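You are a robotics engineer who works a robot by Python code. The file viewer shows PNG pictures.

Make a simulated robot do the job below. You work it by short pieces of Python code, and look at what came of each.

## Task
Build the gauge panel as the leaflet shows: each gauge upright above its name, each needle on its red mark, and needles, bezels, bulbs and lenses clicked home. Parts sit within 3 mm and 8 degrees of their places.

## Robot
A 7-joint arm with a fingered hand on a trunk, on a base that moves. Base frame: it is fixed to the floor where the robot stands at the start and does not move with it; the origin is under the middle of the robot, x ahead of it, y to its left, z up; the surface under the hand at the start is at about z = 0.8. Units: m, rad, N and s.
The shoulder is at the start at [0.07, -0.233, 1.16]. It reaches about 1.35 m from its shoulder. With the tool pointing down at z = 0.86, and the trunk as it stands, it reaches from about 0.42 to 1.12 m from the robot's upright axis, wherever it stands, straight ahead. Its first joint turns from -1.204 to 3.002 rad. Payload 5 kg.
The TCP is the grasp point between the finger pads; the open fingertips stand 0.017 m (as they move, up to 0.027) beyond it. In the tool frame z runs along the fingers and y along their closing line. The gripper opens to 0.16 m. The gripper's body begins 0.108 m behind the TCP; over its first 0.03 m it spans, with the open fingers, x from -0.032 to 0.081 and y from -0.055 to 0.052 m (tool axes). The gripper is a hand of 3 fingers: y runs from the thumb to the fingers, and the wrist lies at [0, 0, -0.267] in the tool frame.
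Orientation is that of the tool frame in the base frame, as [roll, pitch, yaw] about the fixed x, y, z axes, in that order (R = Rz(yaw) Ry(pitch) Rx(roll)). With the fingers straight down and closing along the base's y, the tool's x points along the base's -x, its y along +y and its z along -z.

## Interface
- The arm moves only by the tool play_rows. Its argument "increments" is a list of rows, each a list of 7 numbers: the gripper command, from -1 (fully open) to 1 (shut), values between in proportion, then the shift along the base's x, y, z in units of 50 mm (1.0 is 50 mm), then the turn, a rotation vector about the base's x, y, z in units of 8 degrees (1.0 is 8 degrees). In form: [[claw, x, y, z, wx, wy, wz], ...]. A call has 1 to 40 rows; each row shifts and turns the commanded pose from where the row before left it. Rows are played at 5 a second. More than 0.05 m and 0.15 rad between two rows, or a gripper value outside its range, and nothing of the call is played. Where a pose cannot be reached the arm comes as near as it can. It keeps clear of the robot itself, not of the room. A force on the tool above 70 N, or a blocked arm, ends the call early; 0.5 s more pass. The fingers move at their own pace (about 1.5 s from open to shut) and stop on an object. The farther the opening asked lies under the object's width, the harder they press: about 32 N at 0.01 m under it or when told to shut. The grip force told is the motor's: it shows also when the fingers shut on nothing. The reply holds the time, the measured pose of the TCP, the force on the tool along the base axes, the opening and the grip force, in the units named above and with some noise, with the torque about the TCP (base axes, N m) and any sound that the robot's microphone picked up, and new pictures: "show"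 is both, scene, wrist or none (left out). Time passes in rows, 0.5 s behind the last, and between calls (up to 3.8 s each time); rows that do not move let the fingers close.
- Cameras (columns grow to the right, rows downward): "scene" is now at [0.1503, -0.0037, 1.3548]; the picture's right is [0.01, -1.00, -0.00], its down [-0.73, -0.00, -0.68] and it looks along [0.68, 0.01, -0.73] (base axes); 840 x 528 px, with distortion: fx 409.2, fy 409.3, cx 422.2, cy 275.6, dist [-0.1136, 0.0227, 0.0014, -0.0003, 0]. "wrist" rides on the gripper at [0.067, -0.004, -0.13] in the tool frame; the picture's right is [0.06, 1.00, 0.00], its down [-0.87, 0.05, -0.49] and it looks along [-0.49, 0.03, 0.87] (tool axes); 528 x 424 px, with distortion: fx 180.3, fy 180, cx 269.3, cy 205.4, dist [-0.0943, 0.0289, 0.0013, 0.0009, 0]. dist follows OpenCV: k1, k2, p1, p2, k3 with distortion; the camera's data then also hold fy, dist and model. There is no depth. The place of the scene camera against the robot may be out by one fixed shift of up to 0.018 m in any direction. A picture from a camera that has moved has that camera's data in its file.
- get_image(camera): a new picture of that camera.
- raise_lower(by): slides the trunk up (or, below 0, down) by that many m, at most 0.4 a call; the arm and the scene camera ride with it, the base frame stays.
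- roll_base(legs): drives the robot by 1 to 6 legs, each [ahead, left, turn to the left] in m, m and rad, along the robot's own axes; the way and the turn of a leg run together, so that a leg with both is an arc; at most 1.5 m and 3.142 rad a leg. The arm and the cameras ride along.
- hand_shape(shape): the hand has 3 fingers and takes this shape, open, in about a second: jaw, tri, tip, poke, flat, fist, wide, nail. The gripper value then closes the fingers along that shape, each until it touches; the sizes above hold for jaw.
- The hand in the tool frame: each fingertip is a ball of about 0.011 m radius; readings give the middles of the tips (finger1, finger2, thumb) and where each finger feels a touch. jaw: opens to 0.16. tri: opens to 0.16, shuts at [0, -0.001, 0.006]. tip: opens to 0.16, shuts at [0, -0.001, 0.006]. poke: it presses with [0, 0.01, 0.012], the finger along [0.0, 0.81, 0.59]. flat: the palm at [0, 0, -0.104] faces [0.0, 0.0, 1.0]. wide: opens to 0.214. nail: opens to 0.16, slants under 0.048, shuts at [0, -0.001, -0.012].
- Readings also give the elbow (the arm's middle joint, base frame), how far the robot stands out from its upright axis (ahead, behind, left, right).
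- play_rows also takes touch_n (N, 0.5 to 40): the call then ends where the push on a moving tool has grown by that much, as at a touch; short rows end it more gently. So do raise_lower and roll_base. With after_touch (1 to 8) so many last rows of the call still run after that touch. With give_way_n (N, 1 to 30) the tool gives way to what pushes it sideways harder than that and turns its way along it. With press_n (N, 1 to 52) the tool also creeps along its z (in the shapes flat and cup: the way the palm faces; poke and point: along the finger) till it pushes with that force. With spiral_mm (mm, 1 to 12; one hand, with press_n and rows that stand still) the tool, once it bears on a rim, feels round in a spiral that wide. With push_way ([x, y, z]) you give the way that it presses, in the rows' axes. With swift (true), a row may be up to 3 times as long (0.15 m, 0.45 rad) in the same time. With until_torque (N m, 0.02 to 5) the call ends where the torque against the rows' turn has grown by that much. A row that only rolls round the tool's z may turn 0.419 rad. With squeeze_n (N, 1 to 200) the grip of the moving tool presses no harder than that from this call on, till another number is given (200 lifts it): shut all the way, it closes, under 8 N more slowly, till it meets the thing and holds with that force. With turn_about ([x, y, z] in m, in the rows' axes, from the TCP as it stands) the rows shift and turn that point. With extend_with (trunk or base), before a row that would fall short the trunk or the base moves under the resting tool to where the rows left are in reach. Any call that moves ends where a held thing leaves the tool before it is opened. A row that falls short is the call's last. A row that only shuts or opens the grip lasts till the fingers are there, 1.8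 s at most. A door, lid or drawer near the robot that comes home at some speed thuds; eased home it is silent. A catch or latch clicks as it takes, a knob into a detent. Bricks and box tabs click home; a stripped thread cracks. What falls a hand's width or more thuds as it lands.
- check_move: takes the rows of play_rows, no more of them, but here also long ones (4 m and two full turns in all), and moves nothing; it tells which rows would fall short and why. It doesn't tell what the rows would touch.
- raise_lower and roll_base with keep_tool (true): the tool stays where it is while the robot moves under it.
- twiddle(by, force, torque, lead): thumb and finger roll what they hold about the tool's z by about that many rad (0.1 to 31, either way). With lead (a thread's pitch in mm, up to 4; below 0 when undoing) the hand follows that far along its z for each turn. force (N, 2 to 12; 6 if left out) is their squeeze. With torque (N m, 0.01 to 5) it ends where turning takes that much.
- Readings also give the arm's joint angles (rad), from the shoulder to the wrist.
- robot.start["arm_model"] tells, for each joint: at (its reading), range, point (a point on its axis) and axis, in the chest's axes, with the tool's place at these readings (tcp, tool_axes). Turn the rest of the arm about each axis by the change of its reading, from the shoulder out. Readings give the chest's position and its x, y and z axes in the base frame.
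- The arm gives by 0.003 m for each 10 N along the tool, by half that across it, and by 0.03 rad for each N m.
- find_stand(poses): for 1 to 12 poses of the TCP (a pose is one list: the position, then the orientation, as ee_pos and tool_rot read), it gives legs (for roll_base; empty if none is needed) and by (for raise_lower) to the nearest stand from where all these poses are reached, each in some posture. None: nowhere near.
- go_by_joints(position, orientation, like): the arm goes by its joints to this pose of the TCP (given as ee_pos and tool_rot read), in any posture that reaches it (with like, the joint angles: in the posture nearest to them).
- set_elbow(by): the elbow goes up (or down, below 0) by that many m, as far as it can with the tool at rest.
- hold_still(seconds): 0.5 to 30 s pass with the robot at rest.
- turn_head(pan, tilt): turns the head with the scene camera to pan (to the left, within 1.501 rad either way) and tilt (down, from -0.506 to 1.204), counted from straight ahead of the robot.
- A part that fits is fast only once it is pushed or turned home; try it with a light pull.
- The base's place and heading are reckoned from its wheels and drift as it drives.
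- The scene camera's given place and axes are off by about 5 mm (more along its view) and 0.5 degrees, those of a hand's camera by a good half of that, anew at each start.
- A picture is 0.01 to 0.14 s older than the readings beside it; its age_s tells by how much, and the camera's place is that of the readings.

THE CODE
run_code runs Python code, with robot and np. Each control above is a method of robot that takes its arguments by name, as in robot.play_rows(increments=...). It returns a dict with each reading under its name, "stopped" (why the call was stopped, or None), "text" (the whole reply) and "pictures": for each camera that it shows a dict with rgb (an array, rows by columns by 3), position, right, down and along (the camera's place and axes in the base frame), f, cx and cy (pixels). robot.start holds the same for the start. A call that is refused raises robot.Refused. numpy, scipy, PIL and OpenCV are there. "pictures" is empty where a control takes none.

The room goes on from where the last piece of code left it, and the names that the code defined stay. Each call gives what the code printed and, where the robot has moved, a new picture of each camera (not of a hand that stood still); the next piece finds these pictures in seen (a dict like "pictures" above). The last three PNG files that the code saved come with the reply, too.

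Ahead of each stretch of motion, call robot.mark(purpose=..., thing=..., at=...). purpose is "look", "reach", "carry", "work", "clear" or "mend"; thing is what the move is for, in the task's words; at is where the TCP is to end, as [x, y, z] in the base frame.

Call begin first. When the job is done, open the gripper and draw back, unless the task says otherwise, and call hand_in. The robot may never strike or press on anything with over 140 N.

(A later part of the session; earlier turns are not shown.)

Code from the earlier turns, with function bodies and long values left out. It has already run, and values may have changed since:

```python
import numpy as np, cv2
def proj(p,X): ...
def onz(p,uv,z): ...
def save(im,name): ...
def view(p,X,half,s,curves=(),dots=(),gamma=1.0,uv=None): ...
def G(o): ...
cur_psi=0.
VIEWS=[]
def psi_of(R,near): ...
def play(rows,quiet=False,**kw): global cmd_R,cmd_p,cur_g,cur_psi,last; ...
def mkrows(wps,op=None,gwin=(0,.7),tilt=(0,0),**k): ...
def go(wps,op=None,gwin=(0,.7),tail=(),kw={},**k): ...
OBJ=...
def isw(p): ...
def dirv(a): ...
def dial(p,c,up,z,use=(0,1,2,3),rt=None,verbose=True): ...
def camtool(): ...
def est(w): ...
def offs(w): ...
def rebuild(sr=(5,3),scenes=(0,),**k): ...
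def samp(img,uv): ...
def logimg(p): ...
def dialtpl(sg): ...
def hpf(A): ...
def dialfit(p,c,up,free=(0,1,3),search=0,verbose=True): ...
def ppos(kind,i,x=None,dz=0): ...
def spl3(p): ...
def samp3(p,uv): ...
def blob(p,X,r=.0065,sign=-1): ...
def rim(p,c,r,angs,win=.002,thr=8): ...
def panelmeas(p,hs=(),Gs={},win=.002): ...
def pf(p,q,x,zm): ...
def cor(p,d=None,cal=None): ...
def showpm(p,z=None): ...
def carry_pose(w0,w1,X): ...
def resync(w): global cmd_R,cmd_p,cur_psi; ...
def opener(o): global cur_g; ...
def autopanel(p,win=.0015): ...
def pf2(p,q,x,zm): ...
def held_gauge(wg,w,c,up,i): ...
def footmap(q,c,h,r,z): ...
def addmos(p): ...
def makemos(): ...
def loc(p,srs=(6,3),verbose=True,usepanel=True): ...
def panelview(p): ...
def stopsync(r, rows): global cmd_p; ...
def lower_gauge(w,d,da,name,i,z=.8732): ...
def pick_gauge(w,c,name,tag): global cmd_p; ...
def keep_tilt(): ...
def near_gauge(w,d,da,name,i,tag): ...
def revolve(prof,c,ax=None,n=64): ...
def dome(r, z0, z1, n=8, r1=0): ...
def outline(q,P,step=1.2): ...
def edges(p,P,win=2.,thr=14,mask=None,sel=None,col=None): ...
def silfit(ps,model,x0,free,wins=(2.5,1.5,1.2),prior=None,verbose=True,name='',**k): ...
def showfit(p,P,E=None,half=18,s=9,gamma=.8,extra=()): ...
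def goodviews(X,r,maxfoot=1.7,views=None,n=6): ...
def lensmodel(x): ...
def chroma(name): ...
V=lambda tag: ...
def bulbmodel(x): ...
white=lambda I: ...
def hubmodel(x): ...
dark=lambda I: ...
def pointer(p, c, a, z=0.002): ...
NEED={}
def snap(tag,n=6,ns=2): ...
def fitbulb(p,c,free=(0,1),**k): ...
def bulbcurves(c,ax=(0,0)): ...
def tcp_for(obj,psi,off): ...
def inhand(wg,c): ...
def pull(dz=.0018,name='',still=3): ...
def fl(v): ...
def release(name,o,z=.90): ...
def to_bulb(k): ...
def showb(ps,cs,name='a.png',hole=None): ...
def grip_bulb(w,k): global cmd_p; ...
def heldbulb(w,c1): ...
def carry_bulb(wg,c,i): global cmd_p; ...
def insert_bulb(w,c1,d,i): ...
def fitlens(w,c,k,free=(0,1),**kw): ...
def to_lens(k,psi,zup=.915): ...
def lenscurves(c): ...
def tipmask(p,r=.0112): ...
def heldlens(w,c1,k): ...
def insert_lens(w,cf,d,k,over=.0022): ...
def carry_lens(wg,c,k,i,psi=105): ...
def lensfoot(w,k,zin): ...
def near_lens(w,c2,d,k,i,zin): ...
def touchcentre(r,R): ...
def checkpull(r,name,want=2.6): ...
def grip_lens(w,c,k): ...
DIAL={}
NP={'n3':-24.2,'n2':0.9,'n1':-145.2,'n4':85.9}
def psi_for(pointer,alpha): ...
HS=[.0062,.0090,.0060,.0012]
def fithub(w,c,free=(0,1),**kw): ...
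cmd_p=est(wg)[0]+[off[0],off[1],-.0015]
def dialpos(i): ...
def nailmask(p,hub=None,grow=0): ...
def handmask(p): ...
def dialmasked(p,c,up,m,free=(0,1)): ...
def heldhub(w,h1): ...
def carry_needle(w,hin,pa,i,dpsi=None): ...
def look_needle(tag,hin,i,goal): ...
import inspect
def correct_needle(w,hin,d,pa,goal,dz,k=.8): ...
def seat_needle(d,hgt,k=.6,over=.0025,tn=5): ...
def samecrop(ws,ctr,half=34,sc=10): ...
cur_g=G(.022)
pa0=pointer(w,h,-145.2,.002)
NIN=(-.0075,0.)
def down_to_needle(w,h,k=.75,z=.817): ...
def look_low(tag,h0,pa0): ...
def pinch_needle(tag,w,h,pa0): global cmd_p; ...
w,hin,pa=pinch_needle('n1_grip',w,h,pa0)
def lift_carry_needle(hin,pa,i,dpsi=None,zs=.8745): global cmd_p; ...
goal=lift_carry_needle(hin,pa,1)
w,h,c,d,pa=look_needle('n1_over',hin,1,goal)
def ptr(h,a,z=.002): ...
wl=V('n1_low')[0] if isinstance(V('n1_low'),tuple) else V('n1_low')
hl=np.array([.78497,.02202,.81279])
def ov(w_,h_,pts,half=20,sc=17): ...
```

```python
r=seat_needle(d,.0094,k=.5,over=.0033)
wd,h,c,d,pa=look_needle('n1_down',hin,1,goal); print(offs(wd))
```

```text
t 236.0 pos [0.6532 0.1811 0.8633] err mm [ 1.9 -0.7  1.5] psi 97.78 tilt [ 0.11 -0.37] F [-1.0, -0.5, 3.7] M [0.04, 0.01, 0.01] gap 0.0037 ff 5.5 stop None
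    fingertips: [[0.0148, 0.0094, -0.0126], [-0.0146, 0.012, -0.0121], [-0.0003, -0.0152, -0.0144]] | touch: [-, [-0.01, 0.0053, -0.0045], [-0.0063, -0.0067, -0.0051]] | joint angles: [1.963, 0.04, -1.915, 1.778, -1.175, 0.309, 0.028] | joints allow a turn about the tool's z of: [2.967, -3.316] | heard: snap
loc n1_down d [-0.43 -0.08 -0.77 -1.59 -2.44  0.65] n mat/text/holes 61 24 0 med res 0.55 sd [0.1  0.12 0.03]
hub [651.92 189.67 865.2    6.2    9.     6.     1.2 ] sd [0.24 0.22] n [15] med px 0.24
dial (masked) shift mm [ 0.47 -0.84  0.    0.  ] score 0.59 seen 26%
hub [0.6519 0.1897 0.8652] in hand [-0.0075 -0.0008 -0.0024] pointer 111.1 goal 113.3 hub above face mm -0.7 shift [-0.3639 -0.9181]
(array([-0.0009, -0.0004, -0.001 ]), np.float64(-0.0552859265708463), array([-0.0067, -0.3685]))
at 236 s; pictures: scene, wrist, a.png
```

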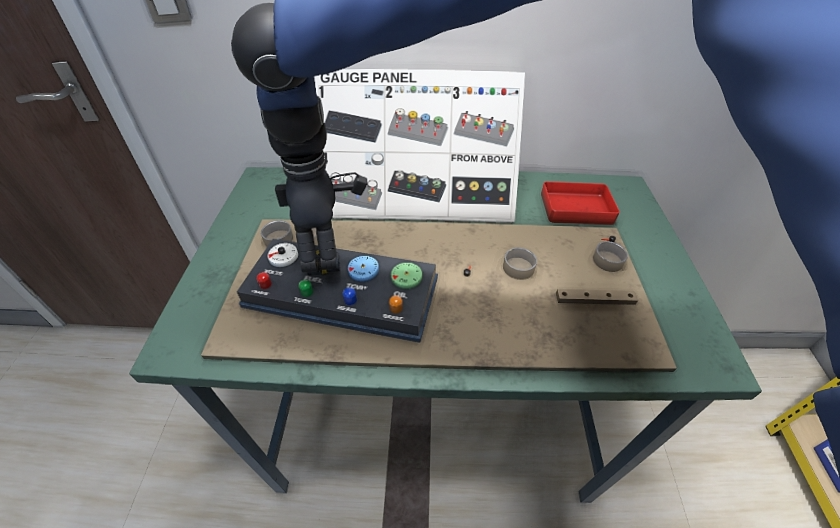

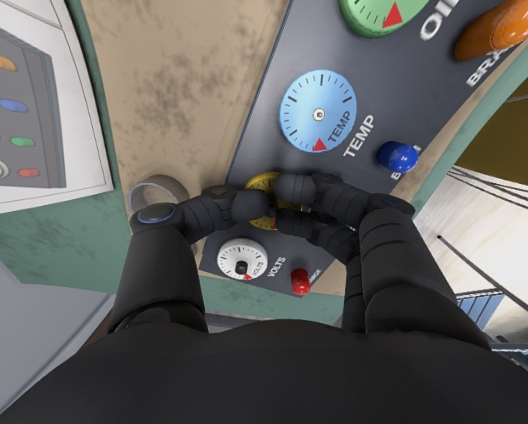

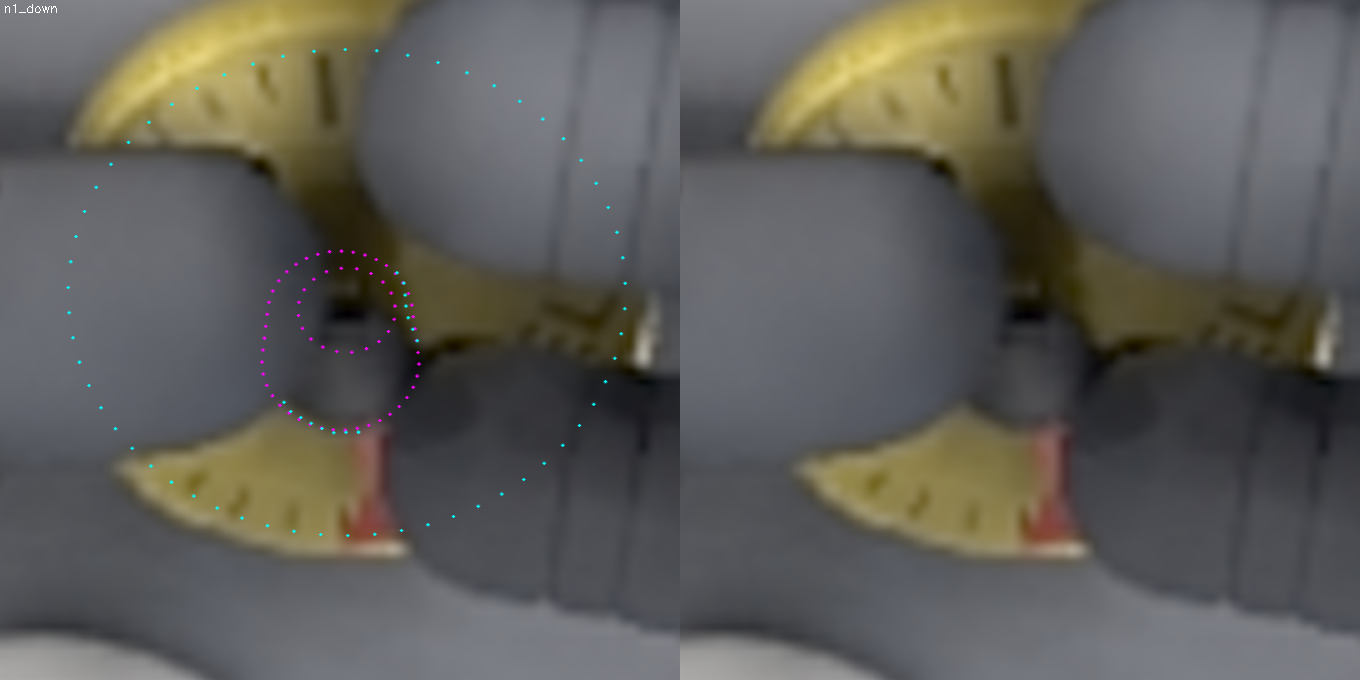

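```python
def test_needle(tag,wd,hin,dz=.0038):
    r=pull(dz,'needle'); print(r['mean force'])
    w,s=snap(tag); w['held']=1; loc(w); print(offs(w), 'rose',est(w)[0]-est(wd)[0])
    P_,R_=est(wd); save(samecrop([wd,w],P_+R_@hin),'a.png'); return w
w=test_needle('n1_pull',wd,hin)
```

```text
t 237.1 pos [0.6529 0.183  0.8658] err mm [1.6 1.2 0.2] psi 97.78 tilt [-0.01 -0.38] F [0.4, -0.6, -0.9] M [-0.01, 0.0, -0.01] gap 0.0018 ff 5.2 stop None
    mean force: [-0.4, -0.36, -0.83] | fingertips: [[0.0158, 0.0082, -0.0123], [-0.0153, 0.0132, -0.0114], [-0.0006, -0.0139, -0.0131]] | touch: [-, [-0.0091, 0.005, -0.0044], [-0.0059, -0.0059, -0.0052]] | joint angles: [1.965, 0.04, -1.911, 1.778, -1.176, 0.312, 0.026] | joints allow a turn about the tool's z of: [2.967, -3.316]
[-0.4, -0.36, -0.83]
loc n1_pull d [-0.04 -0.06 -1.07 -0.48 -1.58  0.42] n mat/text/holes 62 25 0 med res 0.50 sd [0.11 0.12 0.03]
(array([-0.0013, -0.0006,  0.0006]), np.float64(-0.05588125565313362), array([-0.0425, -0.3287])) rose [0.0004 0.0002 0.0023]
at 237 s; pictures: scene, wrist, a.png
```

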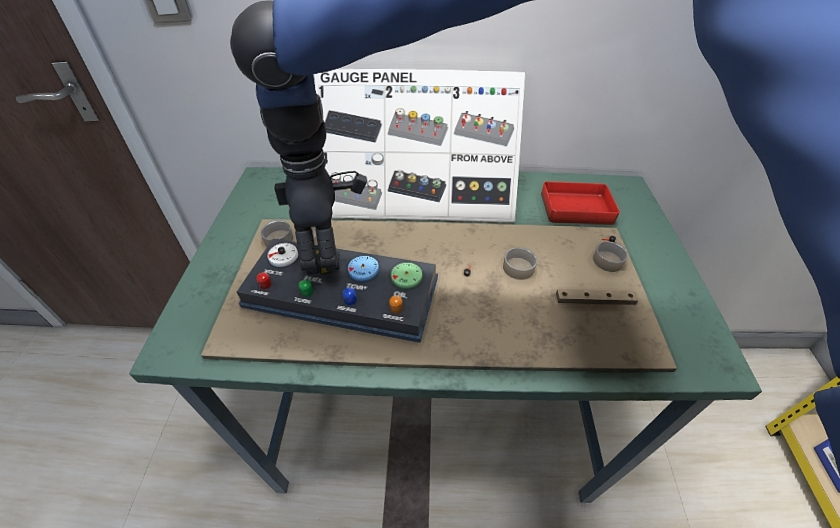

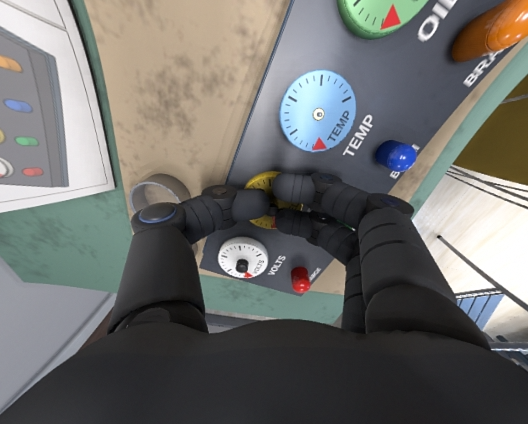

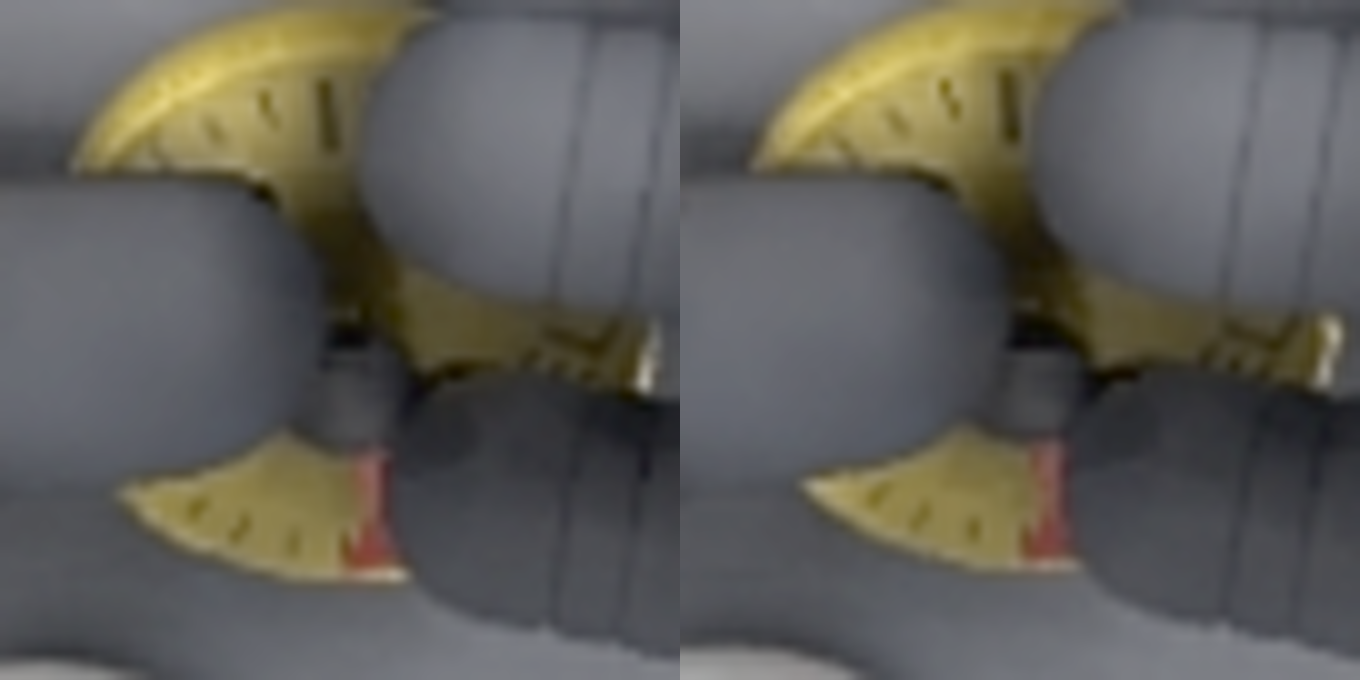

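```python
def leave_needle(dz=-.001):
    global cur_g
    robot.mark(purpose='clear',thing='needle',at=fl([cmd_p[0],cmd_p[1],.905]))
    cur_g=G(.014); play([[cur_g,0,0,dz/.05,0,0,0]])
def to_needle(k,psi):
    n=np.array(NEED[k][0][:3]); t=tcp_for(n,psi,NIN); print(psi,t)
    robot.mark(purpose='reach',thing='needle',at=fl([t[0],t[1],.8105]))
    go([((cmd_p[0],cmd_p[1],.91),cur_psi),((t[0],t[1],.915),psi),((t[0],t[1],.85),psi)],op=.022,gwin=(.15,.5),rc=[.02,.025],v=.04,ease=2.5)
    w,s=snap(k+'_hover'); loc(w); print(offs(w))
    h,E=fithub(w,n); pa0=pointer(w,h,NP[k],.002); print(h,pa0,inhand(w,h))
    save(np.hstack([showfit(w,hubmodel(np.r_[h,HS]),E,34,10,.6),view(cor(s),dialpos(0)*.5+dialpos(1)*.5,68,5)]),'a.png')
    return w,s,h,pa0
leave_needle()
w,s,h,pa0=to_needle('n3',psi_for(-24.2,-195))
```

```text
t 237.8 pos [0.6533 0.1825 0.8652] err mm [2.  0.7 0.6] psi 97.78 tilt [ 0.11 -0.37] F [-0.7, 0.9, 0.9] M [0.04, 0.04, -0.02] gap 0.0056 ff 0.1 stop None
    fingertips: [[0.0149, 0.0099, -0.0123], [-0.0154, 0.015, -0.0111], [0.0008, -0.0175, -0.0118]] | joint angles: [1.965, 0.04, -1.913, 1.777, -1.176, 0.311, 0.026] | joints allow a turn about the tool's z of: [2.967, -3.316]
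-39.19999999999999 [ 0.661  -0.0625  0.8128]
t 242.8 pos [ 0.6626 -0.0612  0.8473] err mm [ 1.6  1.3 -2.7] psi -39.45 tilt [-0.31  0.4 ] F [0.3, -0.4, 0.1] M [-0.01, 0.0, -0.01] gap 0.0208 ff 0.0 stop None
    fingertips: [[0.0152, 0.0209, -0.0118], [-0.0151, 0.0204, -0.0121], [0.0006, -0.0218, -0.0137]] | joint angles: [1.991, 0.445, -2.025, 2.026, -1.18, 0.229, 2.227] | joints allow a turn about the tool's z of: [0.698, -5.236]
loc n3_hover d [-1.04 -0.16  0.03 -2.2  -0.43 -0.62] n mat/text/holes 231 0 0 med res 0.51 sd [0.04 0.03 0.01]
(array([-0.0011,  0.0005,  0.0019]), np.float64(0.20582394641863289), array([-0.3528,  0.3365]))
hub [666.75 -67.24 812.79   6.2    9.     6.     1.2 ] sd [0.1  0.09] n [37] med px 0.10
[ 0.6668 -0.0672  0.8128] -23.500438951950827 [-0.0063 -0.0001  0.0353]
at 243 s; pictures: scene, wrist, a.png
```

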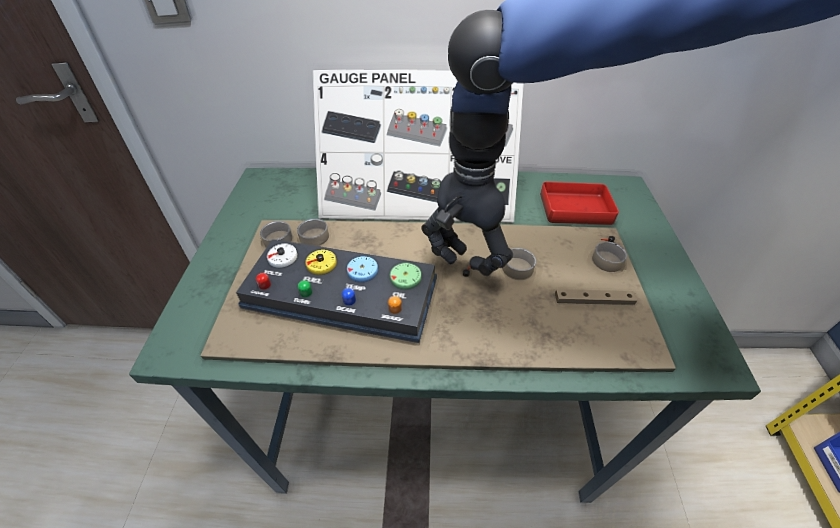

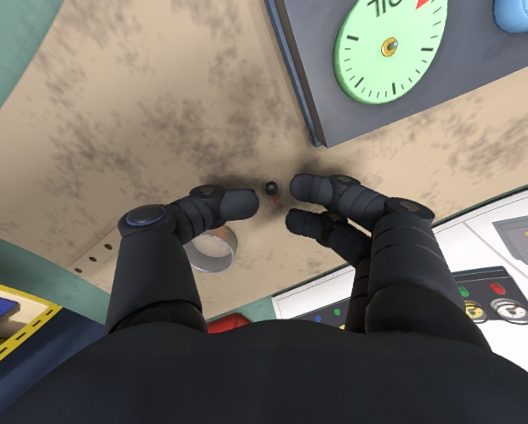

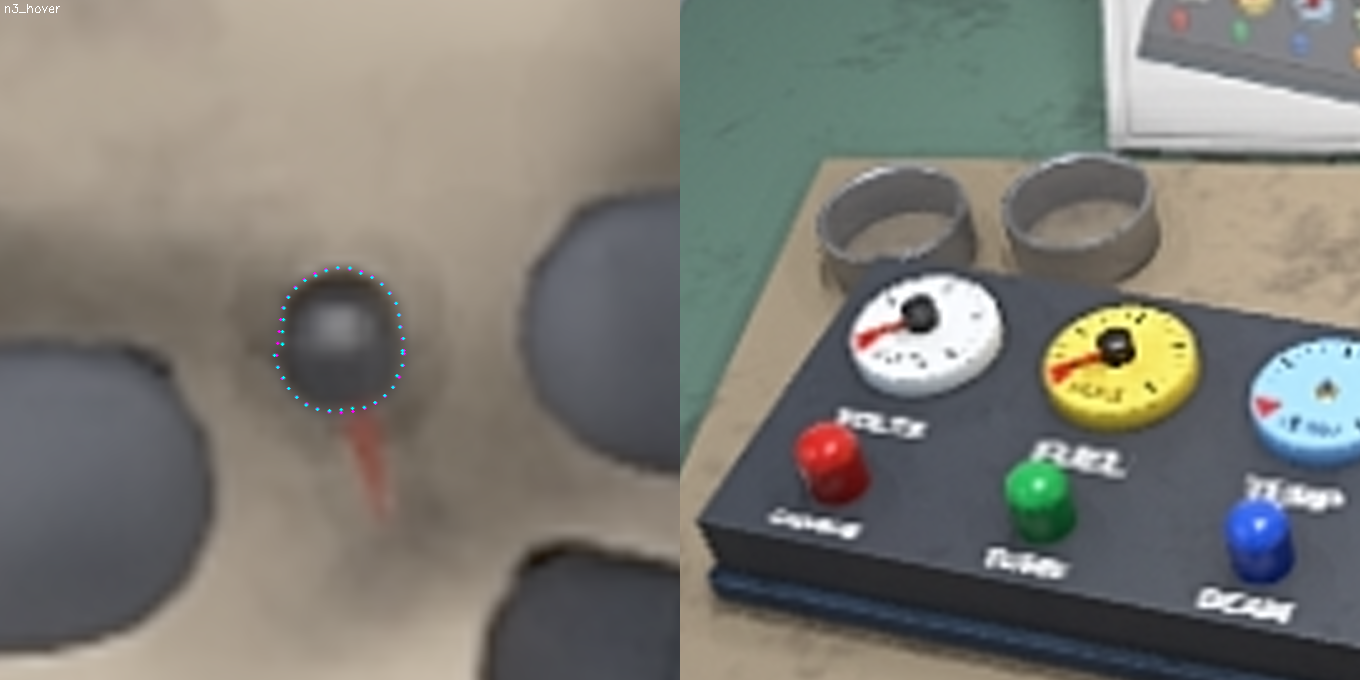

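```python
q=cor(w); a=inhand(w,onz(q,np.array([[326.,146]]),.8542)); b=inhand(w,onz(q,np.array([[316.,146]]),.818)); print(a,b)
if a[0]>.036 and b[0]>.031:
    down_to_needle(w,h,k=.5); w,h=look_low('n3_low',h,pa0)
```

```text
[ 0.0443  0.0339 -0.0064] [0.0373 0.0367 0.0298]
needed [-1.134   0.4683]
t 244.3 pos [ 0.6608 -0.0622  0.8175] err mm [ 0.4  0.1 -0.5] psi -39.34 tilt [-0.39  0.39] F [-0.4, -0.7, 0.2] M [0.04, -0.01, 0.01] gap 0.0208 ff 0.0 stop None
    fingertips: [[0.0152, 0.0209, -0.0118], [-0.0151, 0.0204, -0.0121], [0.0006, -0.0218, -0.0137]] | joint angles: [1.96, 0.436, -2.047, 2.026, -1.155, 0.187, 2.231] | joints allow a turn about the tool's z of: [0.698, -5.236]
loc n3_low d [ 0.14  1.21  0.45 -1.68  1.29 -1.44] n mat/text/holes 166 0 0 med res 0.60 sd [0.04 0.02 0.02]
hub [666.75 -67.21 812.79   6.2    9.     6.     1.2 ] sd [0.08 0.08] n [42] med px 0.12
in hand [-0.0083  0.0005  0.0052] offs (array([ 0.0004,  0.    , -0.    ]), np.float64(0.18547733095159913), array([-0.3282,  0.3477])) TCP [ 0.6601 -0.0623  0.818 ]
at 244 s; pictures: scene, wrist, a.png
```

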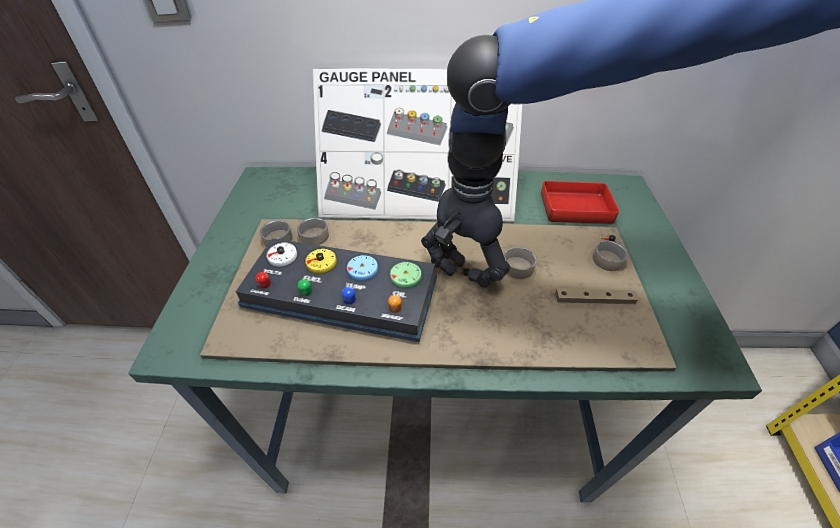

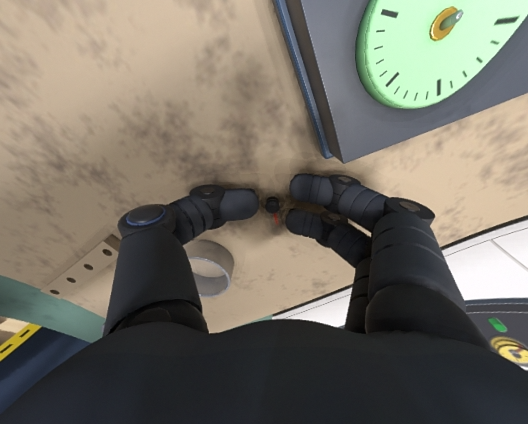

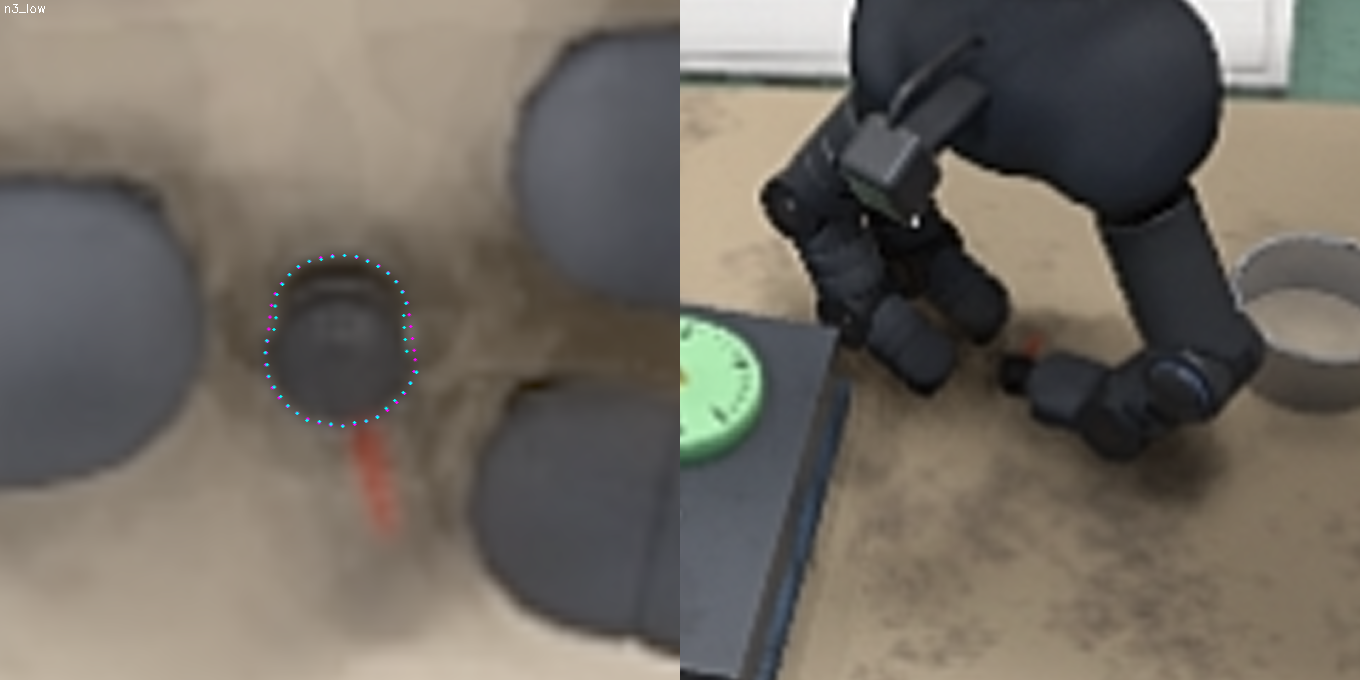

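```python
w,hin,pa=pinch_needle('n3_grip',w,h,pa0)
```

```text
shift [1.0837 0.2009]
t 245.3 pos [ 0.6621 -0.0608  0.8105] err mm [ 0.6  1.3 -3.4] psi -39.40 tilt [-0.27  0.45] F [0.7, -0.4, 3.0] M [0.04, -0.03, -0.01] gap 0.0208 ff 0.1 stop None
    mean force: [0.32, -0.11, 0.45] | fingertips: [[0.0152, 0.0209, -0.0118], [-0.0151, 0.0204, -0.0121], [0.0006, -0.0218, -0.0137]] | touch: [[0.0148, 0.0212, -0.0016], [-0.0161, 0.02, -0.0021], -] | joint angles: [1.95, 0.435, -2.049, 2.021, -1.152, 0.178, 2.227] | joints allow a turn about the tool's z of: [0.698, -5.236]
t 247.5 pos [ 0.6605 -0.0616  0.8099] err mm [-1.   0.5 -4. ] psi -39.40 tilt [-0.31  0.4 ] F [0.7, 0.1, 3.7] M [-0.04, -0.03, 0.0] gap 0.004 ff 5.1 stop None
    mean force: [0.36, -0.06, 2.99] | fingertips: [[0.0153, 0.0093, -0.0134], [-0.0149, 0.0128, -0.0121], [-0.0003, -0.015, -0.0127]] | touch: [-, [-0.0111, 0.0089, -0.0035], [-0.006, -0.0074, -0.0052]] | joint angles: [1.95, 0.436, -2.049, 2.023, -1.152, 0.176, 2.227] | joints allow a turn about the tool's z of: [0.698, -5.236]
loc n3_grip d [-1.32  1.04  0.13 -1.15 -1.11 -2.23] n mat/text/holes 147 0 0 med res 0.61 sd [0.04 0.02 0.02]
TCP [ 0.6606 -0.0625  0.8104] (array([0.0009, 0.0004, 0.    ]), np.float64(0.1968296050032734), array([-0.3467,  0.2508]))
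hub [665.85 -68.46 812.79   6.2    9.     6.     1.2 ] sd [0.13 0.12] n [24] med px 0.15
in hand [-0.0078 -0.0013 -0.0024] pointer -23.462721738454896
at 248 s; pictures: scene, wrist, a.png
```

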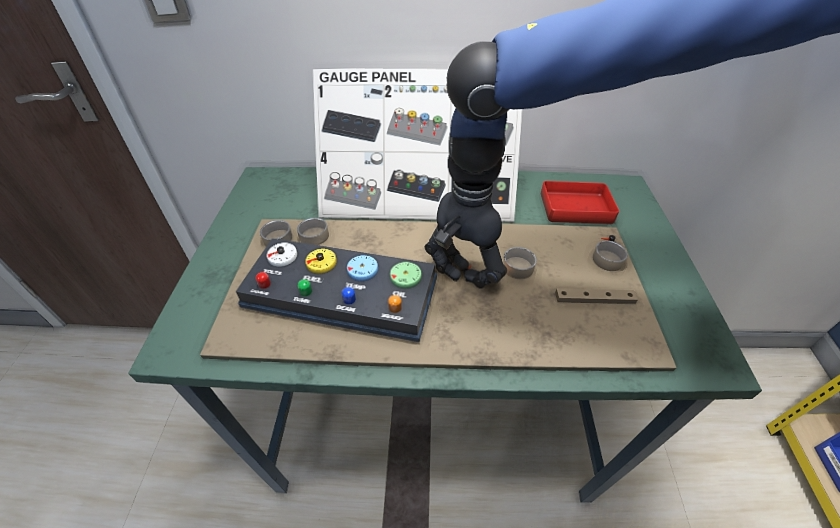

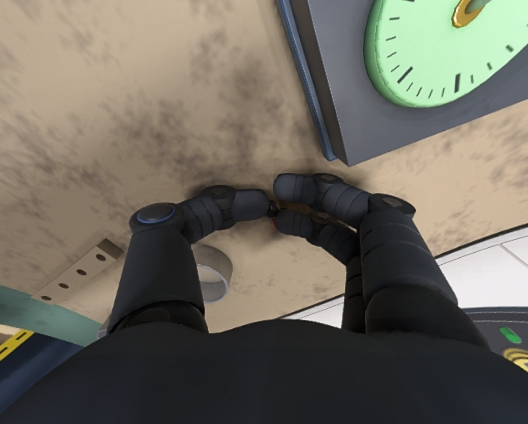

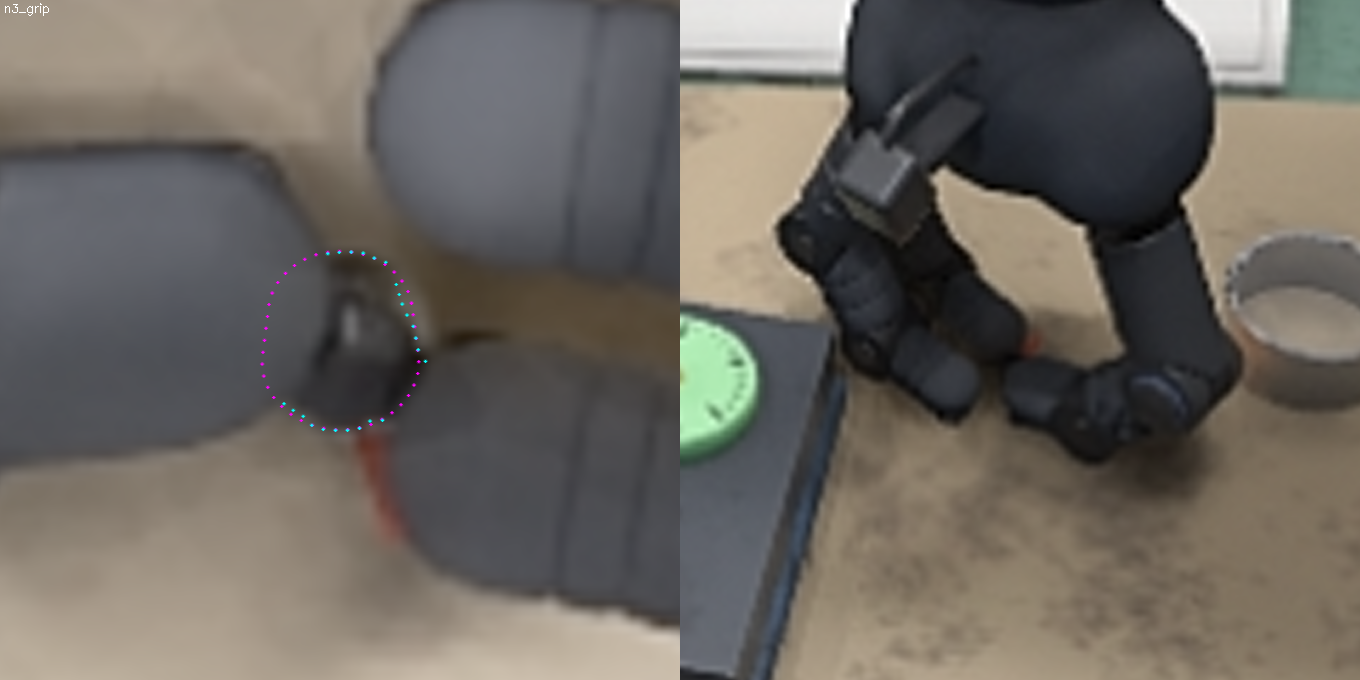

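```python
def lift_carry_needle(hin,pa,i,dpsi=None,zs=.8745):
    global cmd_p
    goal=(DIAL[i][2]+125)*.6+112.9*.4; dp=(goal-pa+180)%360-180 if dpsi is None else dpsi
    psi=cur_psi+dp; t=tcp_for(dialpos(i),psi,hin); print('turn',dp,'psi',psi,'goal',goal)
    robot.mark(purpose='carry',thing='needle',at=fl([t[0],t[1],.864]))
    pre=[[1,0,0,z/.05,0,0,0] for z in (.003,.006,.008)]
    p0=cmd_p.copy(); cmd_p=cmd_p+[0,0,.017]
    rows=pre+mkrows([((cmd_p[0],cmd_p[1],.908),cur_psi),((t[0],t[1],.91),psi),((t[0],t[1],zs),psi)],rc=[.03,.018],v=.036,ease=2.0,tilt=keep_tilt())
    cmd_p=p0; print(len(rows))
    for j in range(0,len(rows),40):
        r=play(rows[j:j+40])
        if r['stopped']: break
    return goal
OBJ.pop('n3'); hin=np.array([-.0075,-.001,-.0024])
goal=lift_carry_needle(hin,-23.0,2)
w,h,c,d,pa=look_needle('n3_over',hin,2,goal); print(offs(w))
save(np.hstack([ov(w,h,ptr(h,goal))]),'b.png')
```

```text
turn 134.0426115749666 psi 94.84261157496661 goal 111.04261157496657
24
t 252.8 pos [0.6351 0.1093 0.8751] err mm [0.7 1.4 0.6] psi 94.34 tilt [-0.15 -0.28] F [-0.1, 0.4, -0.8] M [0.0, -0.02, 0.01] gap 0.0037 ff 5.2 stop None
    fingertips: [[0.0153, 0.0093, -0.0134], [-0.0149, 0.0128, -0.0121], [-0.0003, -0.015, -0.0127]] | touch: [-, [-0.0098, 0.004, -0.0054], [-0.0071, -0.0056, -0.005]] | joint angles: [2.121, 0.117, -2.077, 1.943, -0.981, 0.351, 0.145] | joints allow a turn about the tool's z of: [2.967, -3.316]
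loc n3_over d [ 0.14  0.36 -0.79  0.05  1.11  0.01] n mat/text/holes 73 16 0 med res 0.66 sd [0.09 0.13 0.02]
hub [635.55 115.72 876.2    6.2    9.     6.     1.2 ] sd [0.15 0.1 ] n [21] med px 0.11
dial (masked) shift mm [ 0.44 -0.58  0.    0.  ] score 0.79 seen 20%
hub [0.6355 0.1157 0.8762] in hand [-0.0077 -0.0007 -0.0024] pointer 108.7 goal 111.0 hub above face mm 10.3 shift [-0.3917 -0.8507]
(array([-0.0011, -0.0001,  0.0007]), np.float64(0.4441820091646065), array([ 0.0122, -0.2778]))
at 253 s; pictures: scene, wrist, a.png, b.png
```

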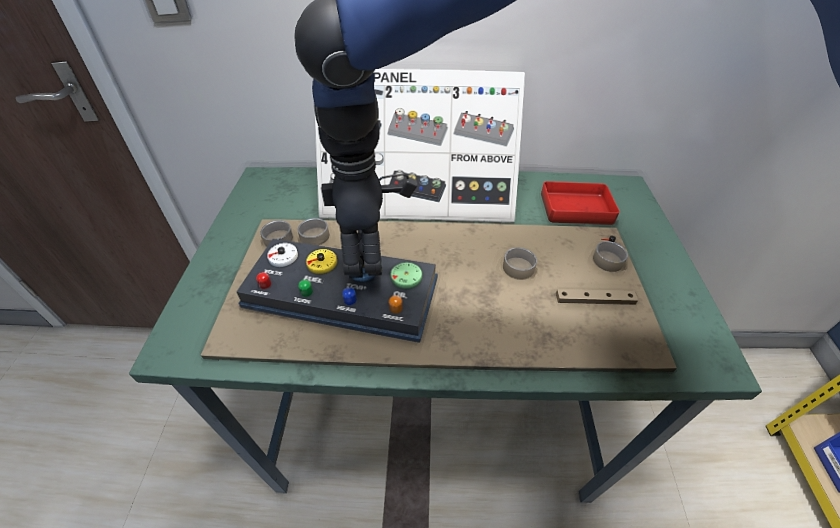

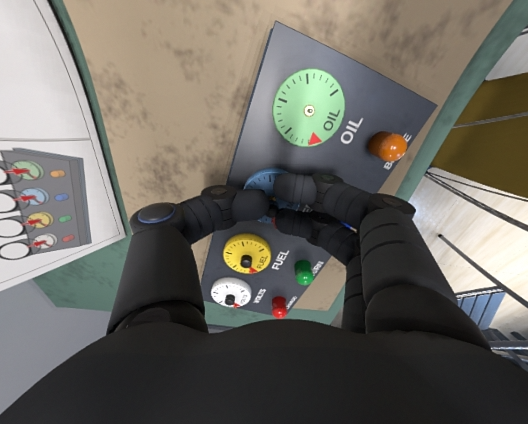

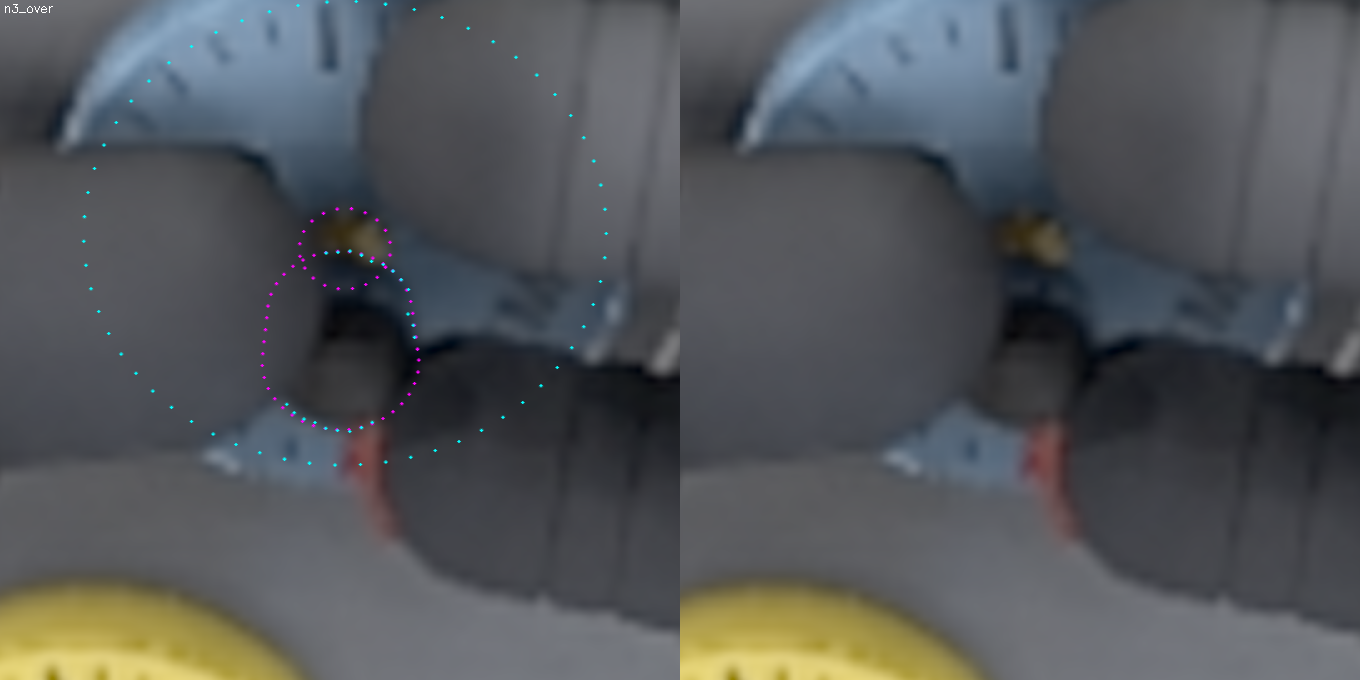

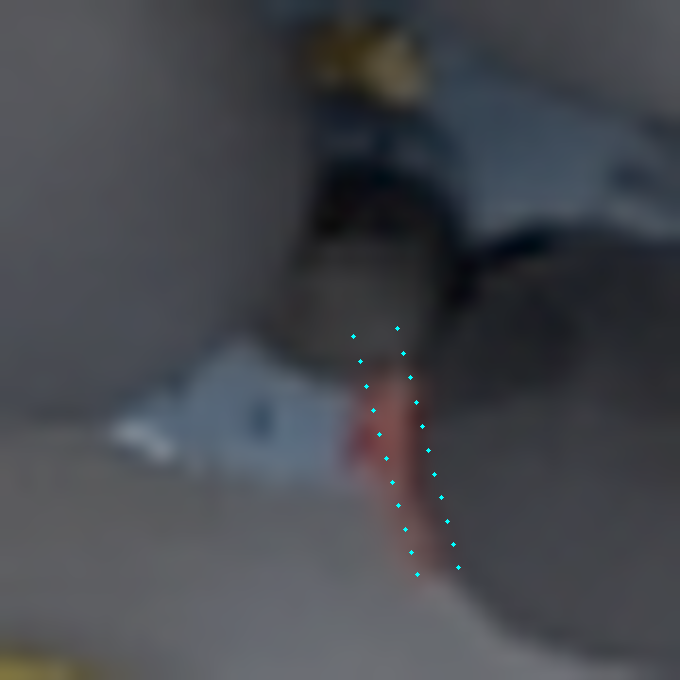

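```python
r=seat_needle(d,.0103,k=.7,over=.0028)
wd,h,c,d,pa=look_needle('n3_down',hin,2,goal); print(offs(wd))
if 'snap' in r['text']: w=test_needle('n3_pull',wd,hin,dz=.0018+max(r['wrist_force'][2],2)/2000)
```

```text
t 255.0 pos [0.6354 0.1071 0.8624] err mm [ 1.3 -0.2  1. ] psi 94.34 tilt [ 0.08 -0.32] F [0.0, 0.2, -0.3] M [0.0, 0.01, 0.01] gap 0.0033 ff 5.2 stop stopped in row 8: the force on the tool changed by as much as was asked; the commanded pose now lies on the row's line, as far along as the tool got
    fingertips: [[0.0147, 0.0082, -0.0134], [-0.0152, 0.0118, -0.0125], [0.0, -0.0142, -0.0145]] | touch: [-, [-0.0108, 0.0051, -0.008], [-0.0058, -0.0074, -0.0079]] | joint angles: [2.112, 0.112, -2.091, 1.944, -0.967, 0.337, 0.15] | joints allow a turn about the tool's z of: [2.967, -3.316] | heard: snap | stopped in row 8: the force on the tool changed by as much as was asked; the commanded pose now lies on the row's line, as far along as the tool got
loc n3_down d [ 0.55  1.4   0.65 -0.18 -0.42 -0.44] n mat/text/holes 62 17 0 med res 0.72 sd [0.09 0.14 0.03]
hub [635.51 115.79 865.08   6.2    9.     6.     1.2 ] sd [0.37 0.14] n [11] med px 0.14
dial (masked) shift mm [ 0.5  -0.45  0.    0.  ] score 0.79 seen 22%
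hub [0.6355 0.1158 0.8651] in hand [-0.0082 -0.0014 -0.0024] pointer 107.5 goal 111.0 hub above face mm -0.8 shift [-0.3001 -0.7838]
(array([-0.0006, -0.0002, -0.0013]), np.float64(0.5053139176021375), array([ 0.0502, -0.358 ]))
t 256.0 pos [0.6349 0.1077 0.8649] err mm [0.8 0.4 0.7] psi 94.34 tilt [ 0.08 -0.32] F [-1.0, -0.2, -1.6] M [-0.04, 0.0, 0.0] gap 0.0027 ff 3.1 stop None
    mean force: [-0.15, -0.02, -0.9] | fingertips: [[0.0147, 0.009, -0.0117], [-0.0152, 0.0118, -0.0125], [-0.0001, -0.0152, -0.0134]] | touch: [-, [-0.0106, 0.004, -0.0078], [-0.0057, -0.0072, -0.0064]] | joint angles: [2.114, 0.112, -2.089, 1.944, -0.969, 0.339, 0.15] | joints allow a turn about the tool's z of: [2.967, -3.316]
[-0.15, -0.02, -0.9]
loc n3_pull d [-0.82  0.28  0.51 -0.77 -2.76  0.8 ] n mat/text/holes 64 14 0 med res 0.62 sd [0.09 0.13 0.03]
(array([-0.0003, -0.0004, -0.0008]), np.float64(0.5212088843248068), array([ 0.0859, -0.3491])) rose [-0.0004  0.0002  0.0023]
at 256 s; pictures: scene, wrist, a.png
```

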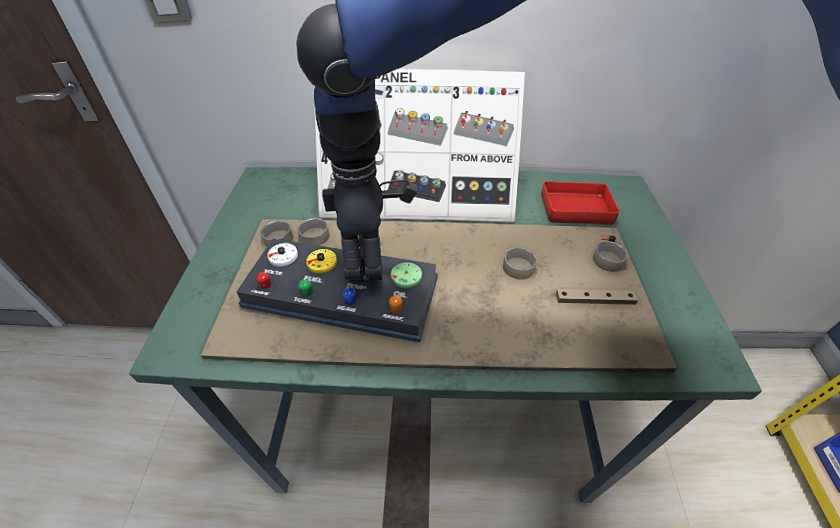

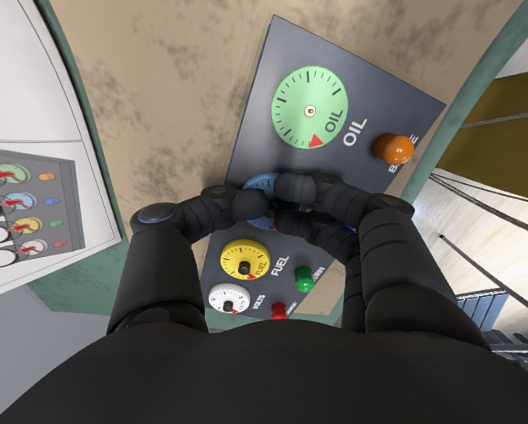

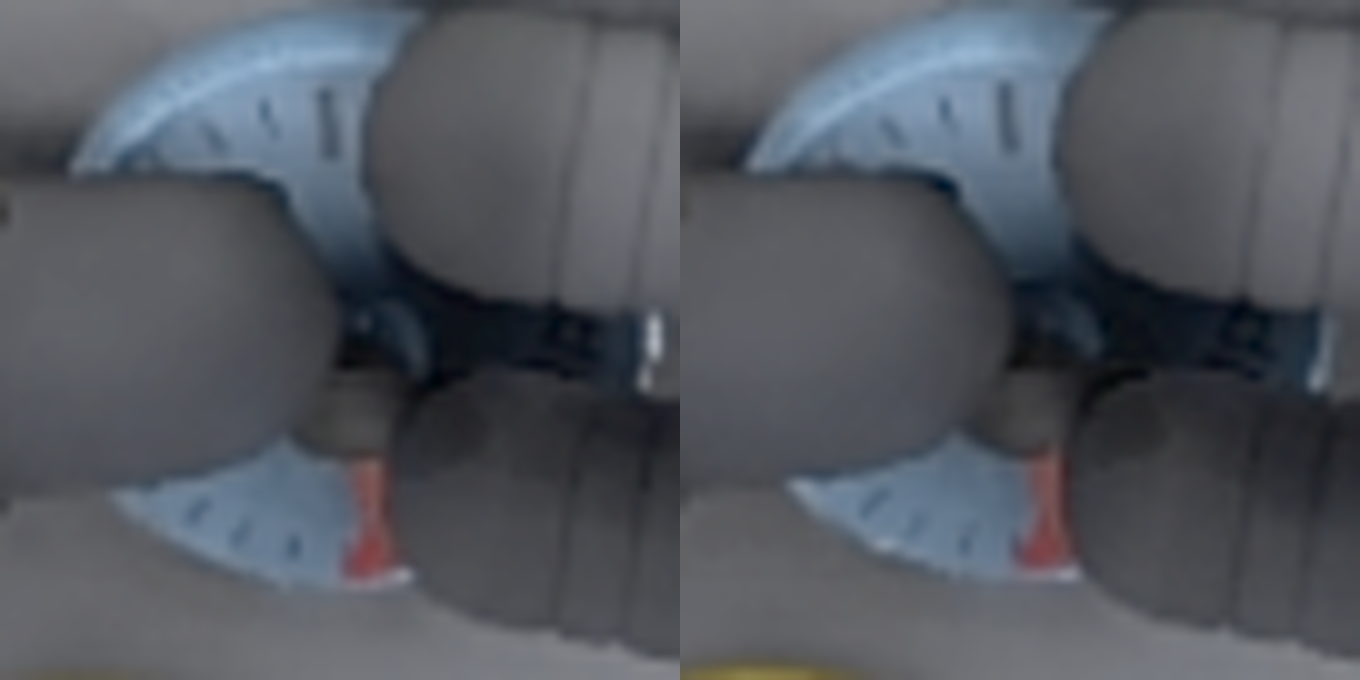

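```python
cmd_p[2]+=.0013
s=VIEWS[-1][1]; q=cor(s)
im=cv2.resize(s['rgb'][170:280,530:640].astype(np.uint8),None,fx=8,fy=8,interpolation=cv2.INTER_CUBIC); save(im,'a.png')
print([ (v[0]['tag']) for v in VIEWS])
print(OBJ)
```

```text
['start', 'blu_hover', 'blu_grip', 'blu_over', 'blu_in', 'wht_hover', 'wht_grip', 'wht_over', 'wht_near', 'yel_hover', 'yel_grip', 'yel_over', 'yel_near', 'yel_stop', 'grn_hover', 'grn_grip', 'grn_over', 'grn_rel', 'b0_hover', 'b0_at', 'b0_grip', 'b0_grip2', 'b0_lift', 'b0_hover2', 'b0_at2', 'b0_grip3', 'b0_lift2', 'b0_over', 'b0_in', 'b0_pull', 'b1_hover', 'b1_at', 'b1_grip', 'b1_over', 'b1_in', 'b1_in2', 'b2_hover', 'b2_at', 'b2_grip', 'b2_over', 'b3_hover', 'b3_at', 'b3_grip', 'b3_over', 'b3_near', 'b3_in', 'Lo_hover', 'Lo_grip', 'Lo_over', 'Lo_in', 'Lr_hover', 'Lr_grip', 'Lr_over', 'Lr_near', 'Lr_in', 'Lg_hover', 'Lg_grip', 'Lg_over', 'Lg_near', 'Lg_in', 'Lb_hover', 'Lb_grip', 'Lb_over', 'Lb_in', 'Lb_pull', 'n2_hover', 'n2_at', 'n2_grip', 'n2_grip', 'n2_lift', 'n2_over', 'n2_over2', 'n2_over3', 'n2_down', 'n2_pull', 'n1_hover', 'n1_low', 'n1_grip', 'n1_over', 'n1_down', 'n1_pull', 'n3_hover', 'n3_low', 'n3_grip', 'n3_over', 'n3_down', 'n3_pull']
{'z1': (np.float64(0.7586631307117826), np.float64(0.3045370573177766), 0.03, 0.027), 'z3': (np.float64(0.6844124630320595), np.float64(-0.16612865771560037), 0.03, 0.027), 'z4': (np.float64(0.7051829999773527), np.float64(-0.34665913844026924), 0.03, 0.027), 'n4': (np.float64(0.7664863208457884), np.float64(-0.37507330286271956), 0.022, 0.008), 'z2': (0.762, 0.23, 0.03, 0.027)}
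at 256 s; pictures: a.png
```

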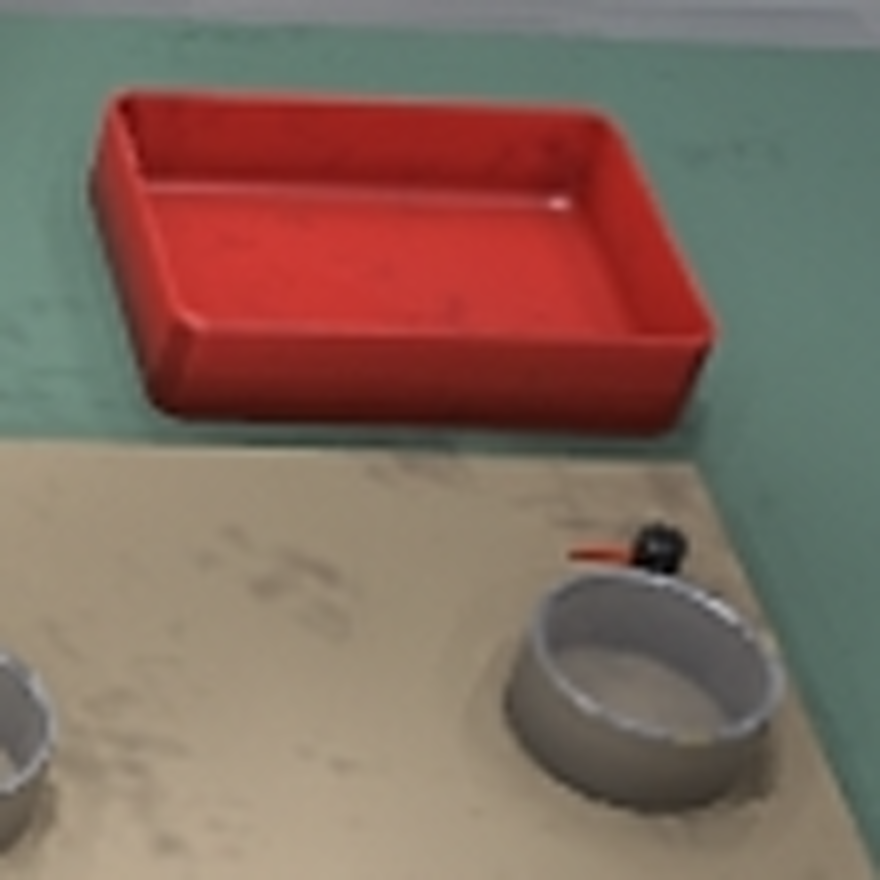

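```python
def sp(x,y): return np.array([[530+(x+.5)/8-.5,170+(y+.5)/8-.5]])
print('hub top check',onz(q,sp(659,545),.820), 'mat edge',onz(q,sp(600,461),.8128), 'mat corner',onz(q,sp(694,464),.8128))
for zt in (.80,.803,.806):
    f=onz(q,sp(450,429),zt); print('foot',zt,f,[ (z,onz(q,sp(480,333),z).round(4)) for z in (.83,.835,.84,.845)])
# wrist views that show the tray
for t in ('n1_hover','n1_low','n2_hover','n2_at','n3_hover'):
    w_=[v for v in VIEWS if v[0]['tag']==t][0][0]; print(t,proj(cor(w_),np.array([[.83,-.27,.835],[.83,-.4,.835]])).round(0))
```

```text
hub top check [ 0.7629 -0.3726  0.82  ] mat edge [ 0.8041 -0.3722  0.8128] mat corner [ 0.8036 -0.3982  0.8128]
foot 0.8 [ 0.8316 -0.3424  0.8   ] [(0.83, array([ 0.8356, -0.3431,  0.83  ])), (0.835, array([ 0.8292, -0.3397,  0.835 ])), (0.84, array([ 0.8228, -0.3364,  0.84  ])), (0.845, array([ 0.8164, -0.333 ,  0.845 ]))]
foot 0.803 [ 0.828  -0.3405  0.803 ] [(0.83, array([ 0.8356, -0.3431,  0.83  ])), (0.835, array([ 0.8292, -0.3397,  0.835 ])), (0.84, array([ 0.8228, -0.3364,  0.84  ])), (0.845, array([ 0.8164, -0.333 ,  0.845 ]))]
foot 0.806 [ 0.8244 -0.3386  0.806 ] [(0.83, array([ 0.8356, -0.3431,  0.83  ])), (0.835, array([ 0.8292, -0.3397,  0.835 ])), (0.84, array([ 0.8228, -0.3364,  0.84  ])), (0.845, array([ 0.8164, -0.333 ,  0.845 ]))]
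n1_hover [[523. 245.]
 [631. 281.]]
n1_low [[585. 277.]
 [773. 336.]]
n2_hover [[  -31.   166.]
 [-1171.   -97.]]
n2_at [[ -175.   178.]
 [-4307.  -548.]]
n3_hover [[229. 332.]
 [179. 349.]]
at 256 s; pictures: none, as the robot has not moved
```

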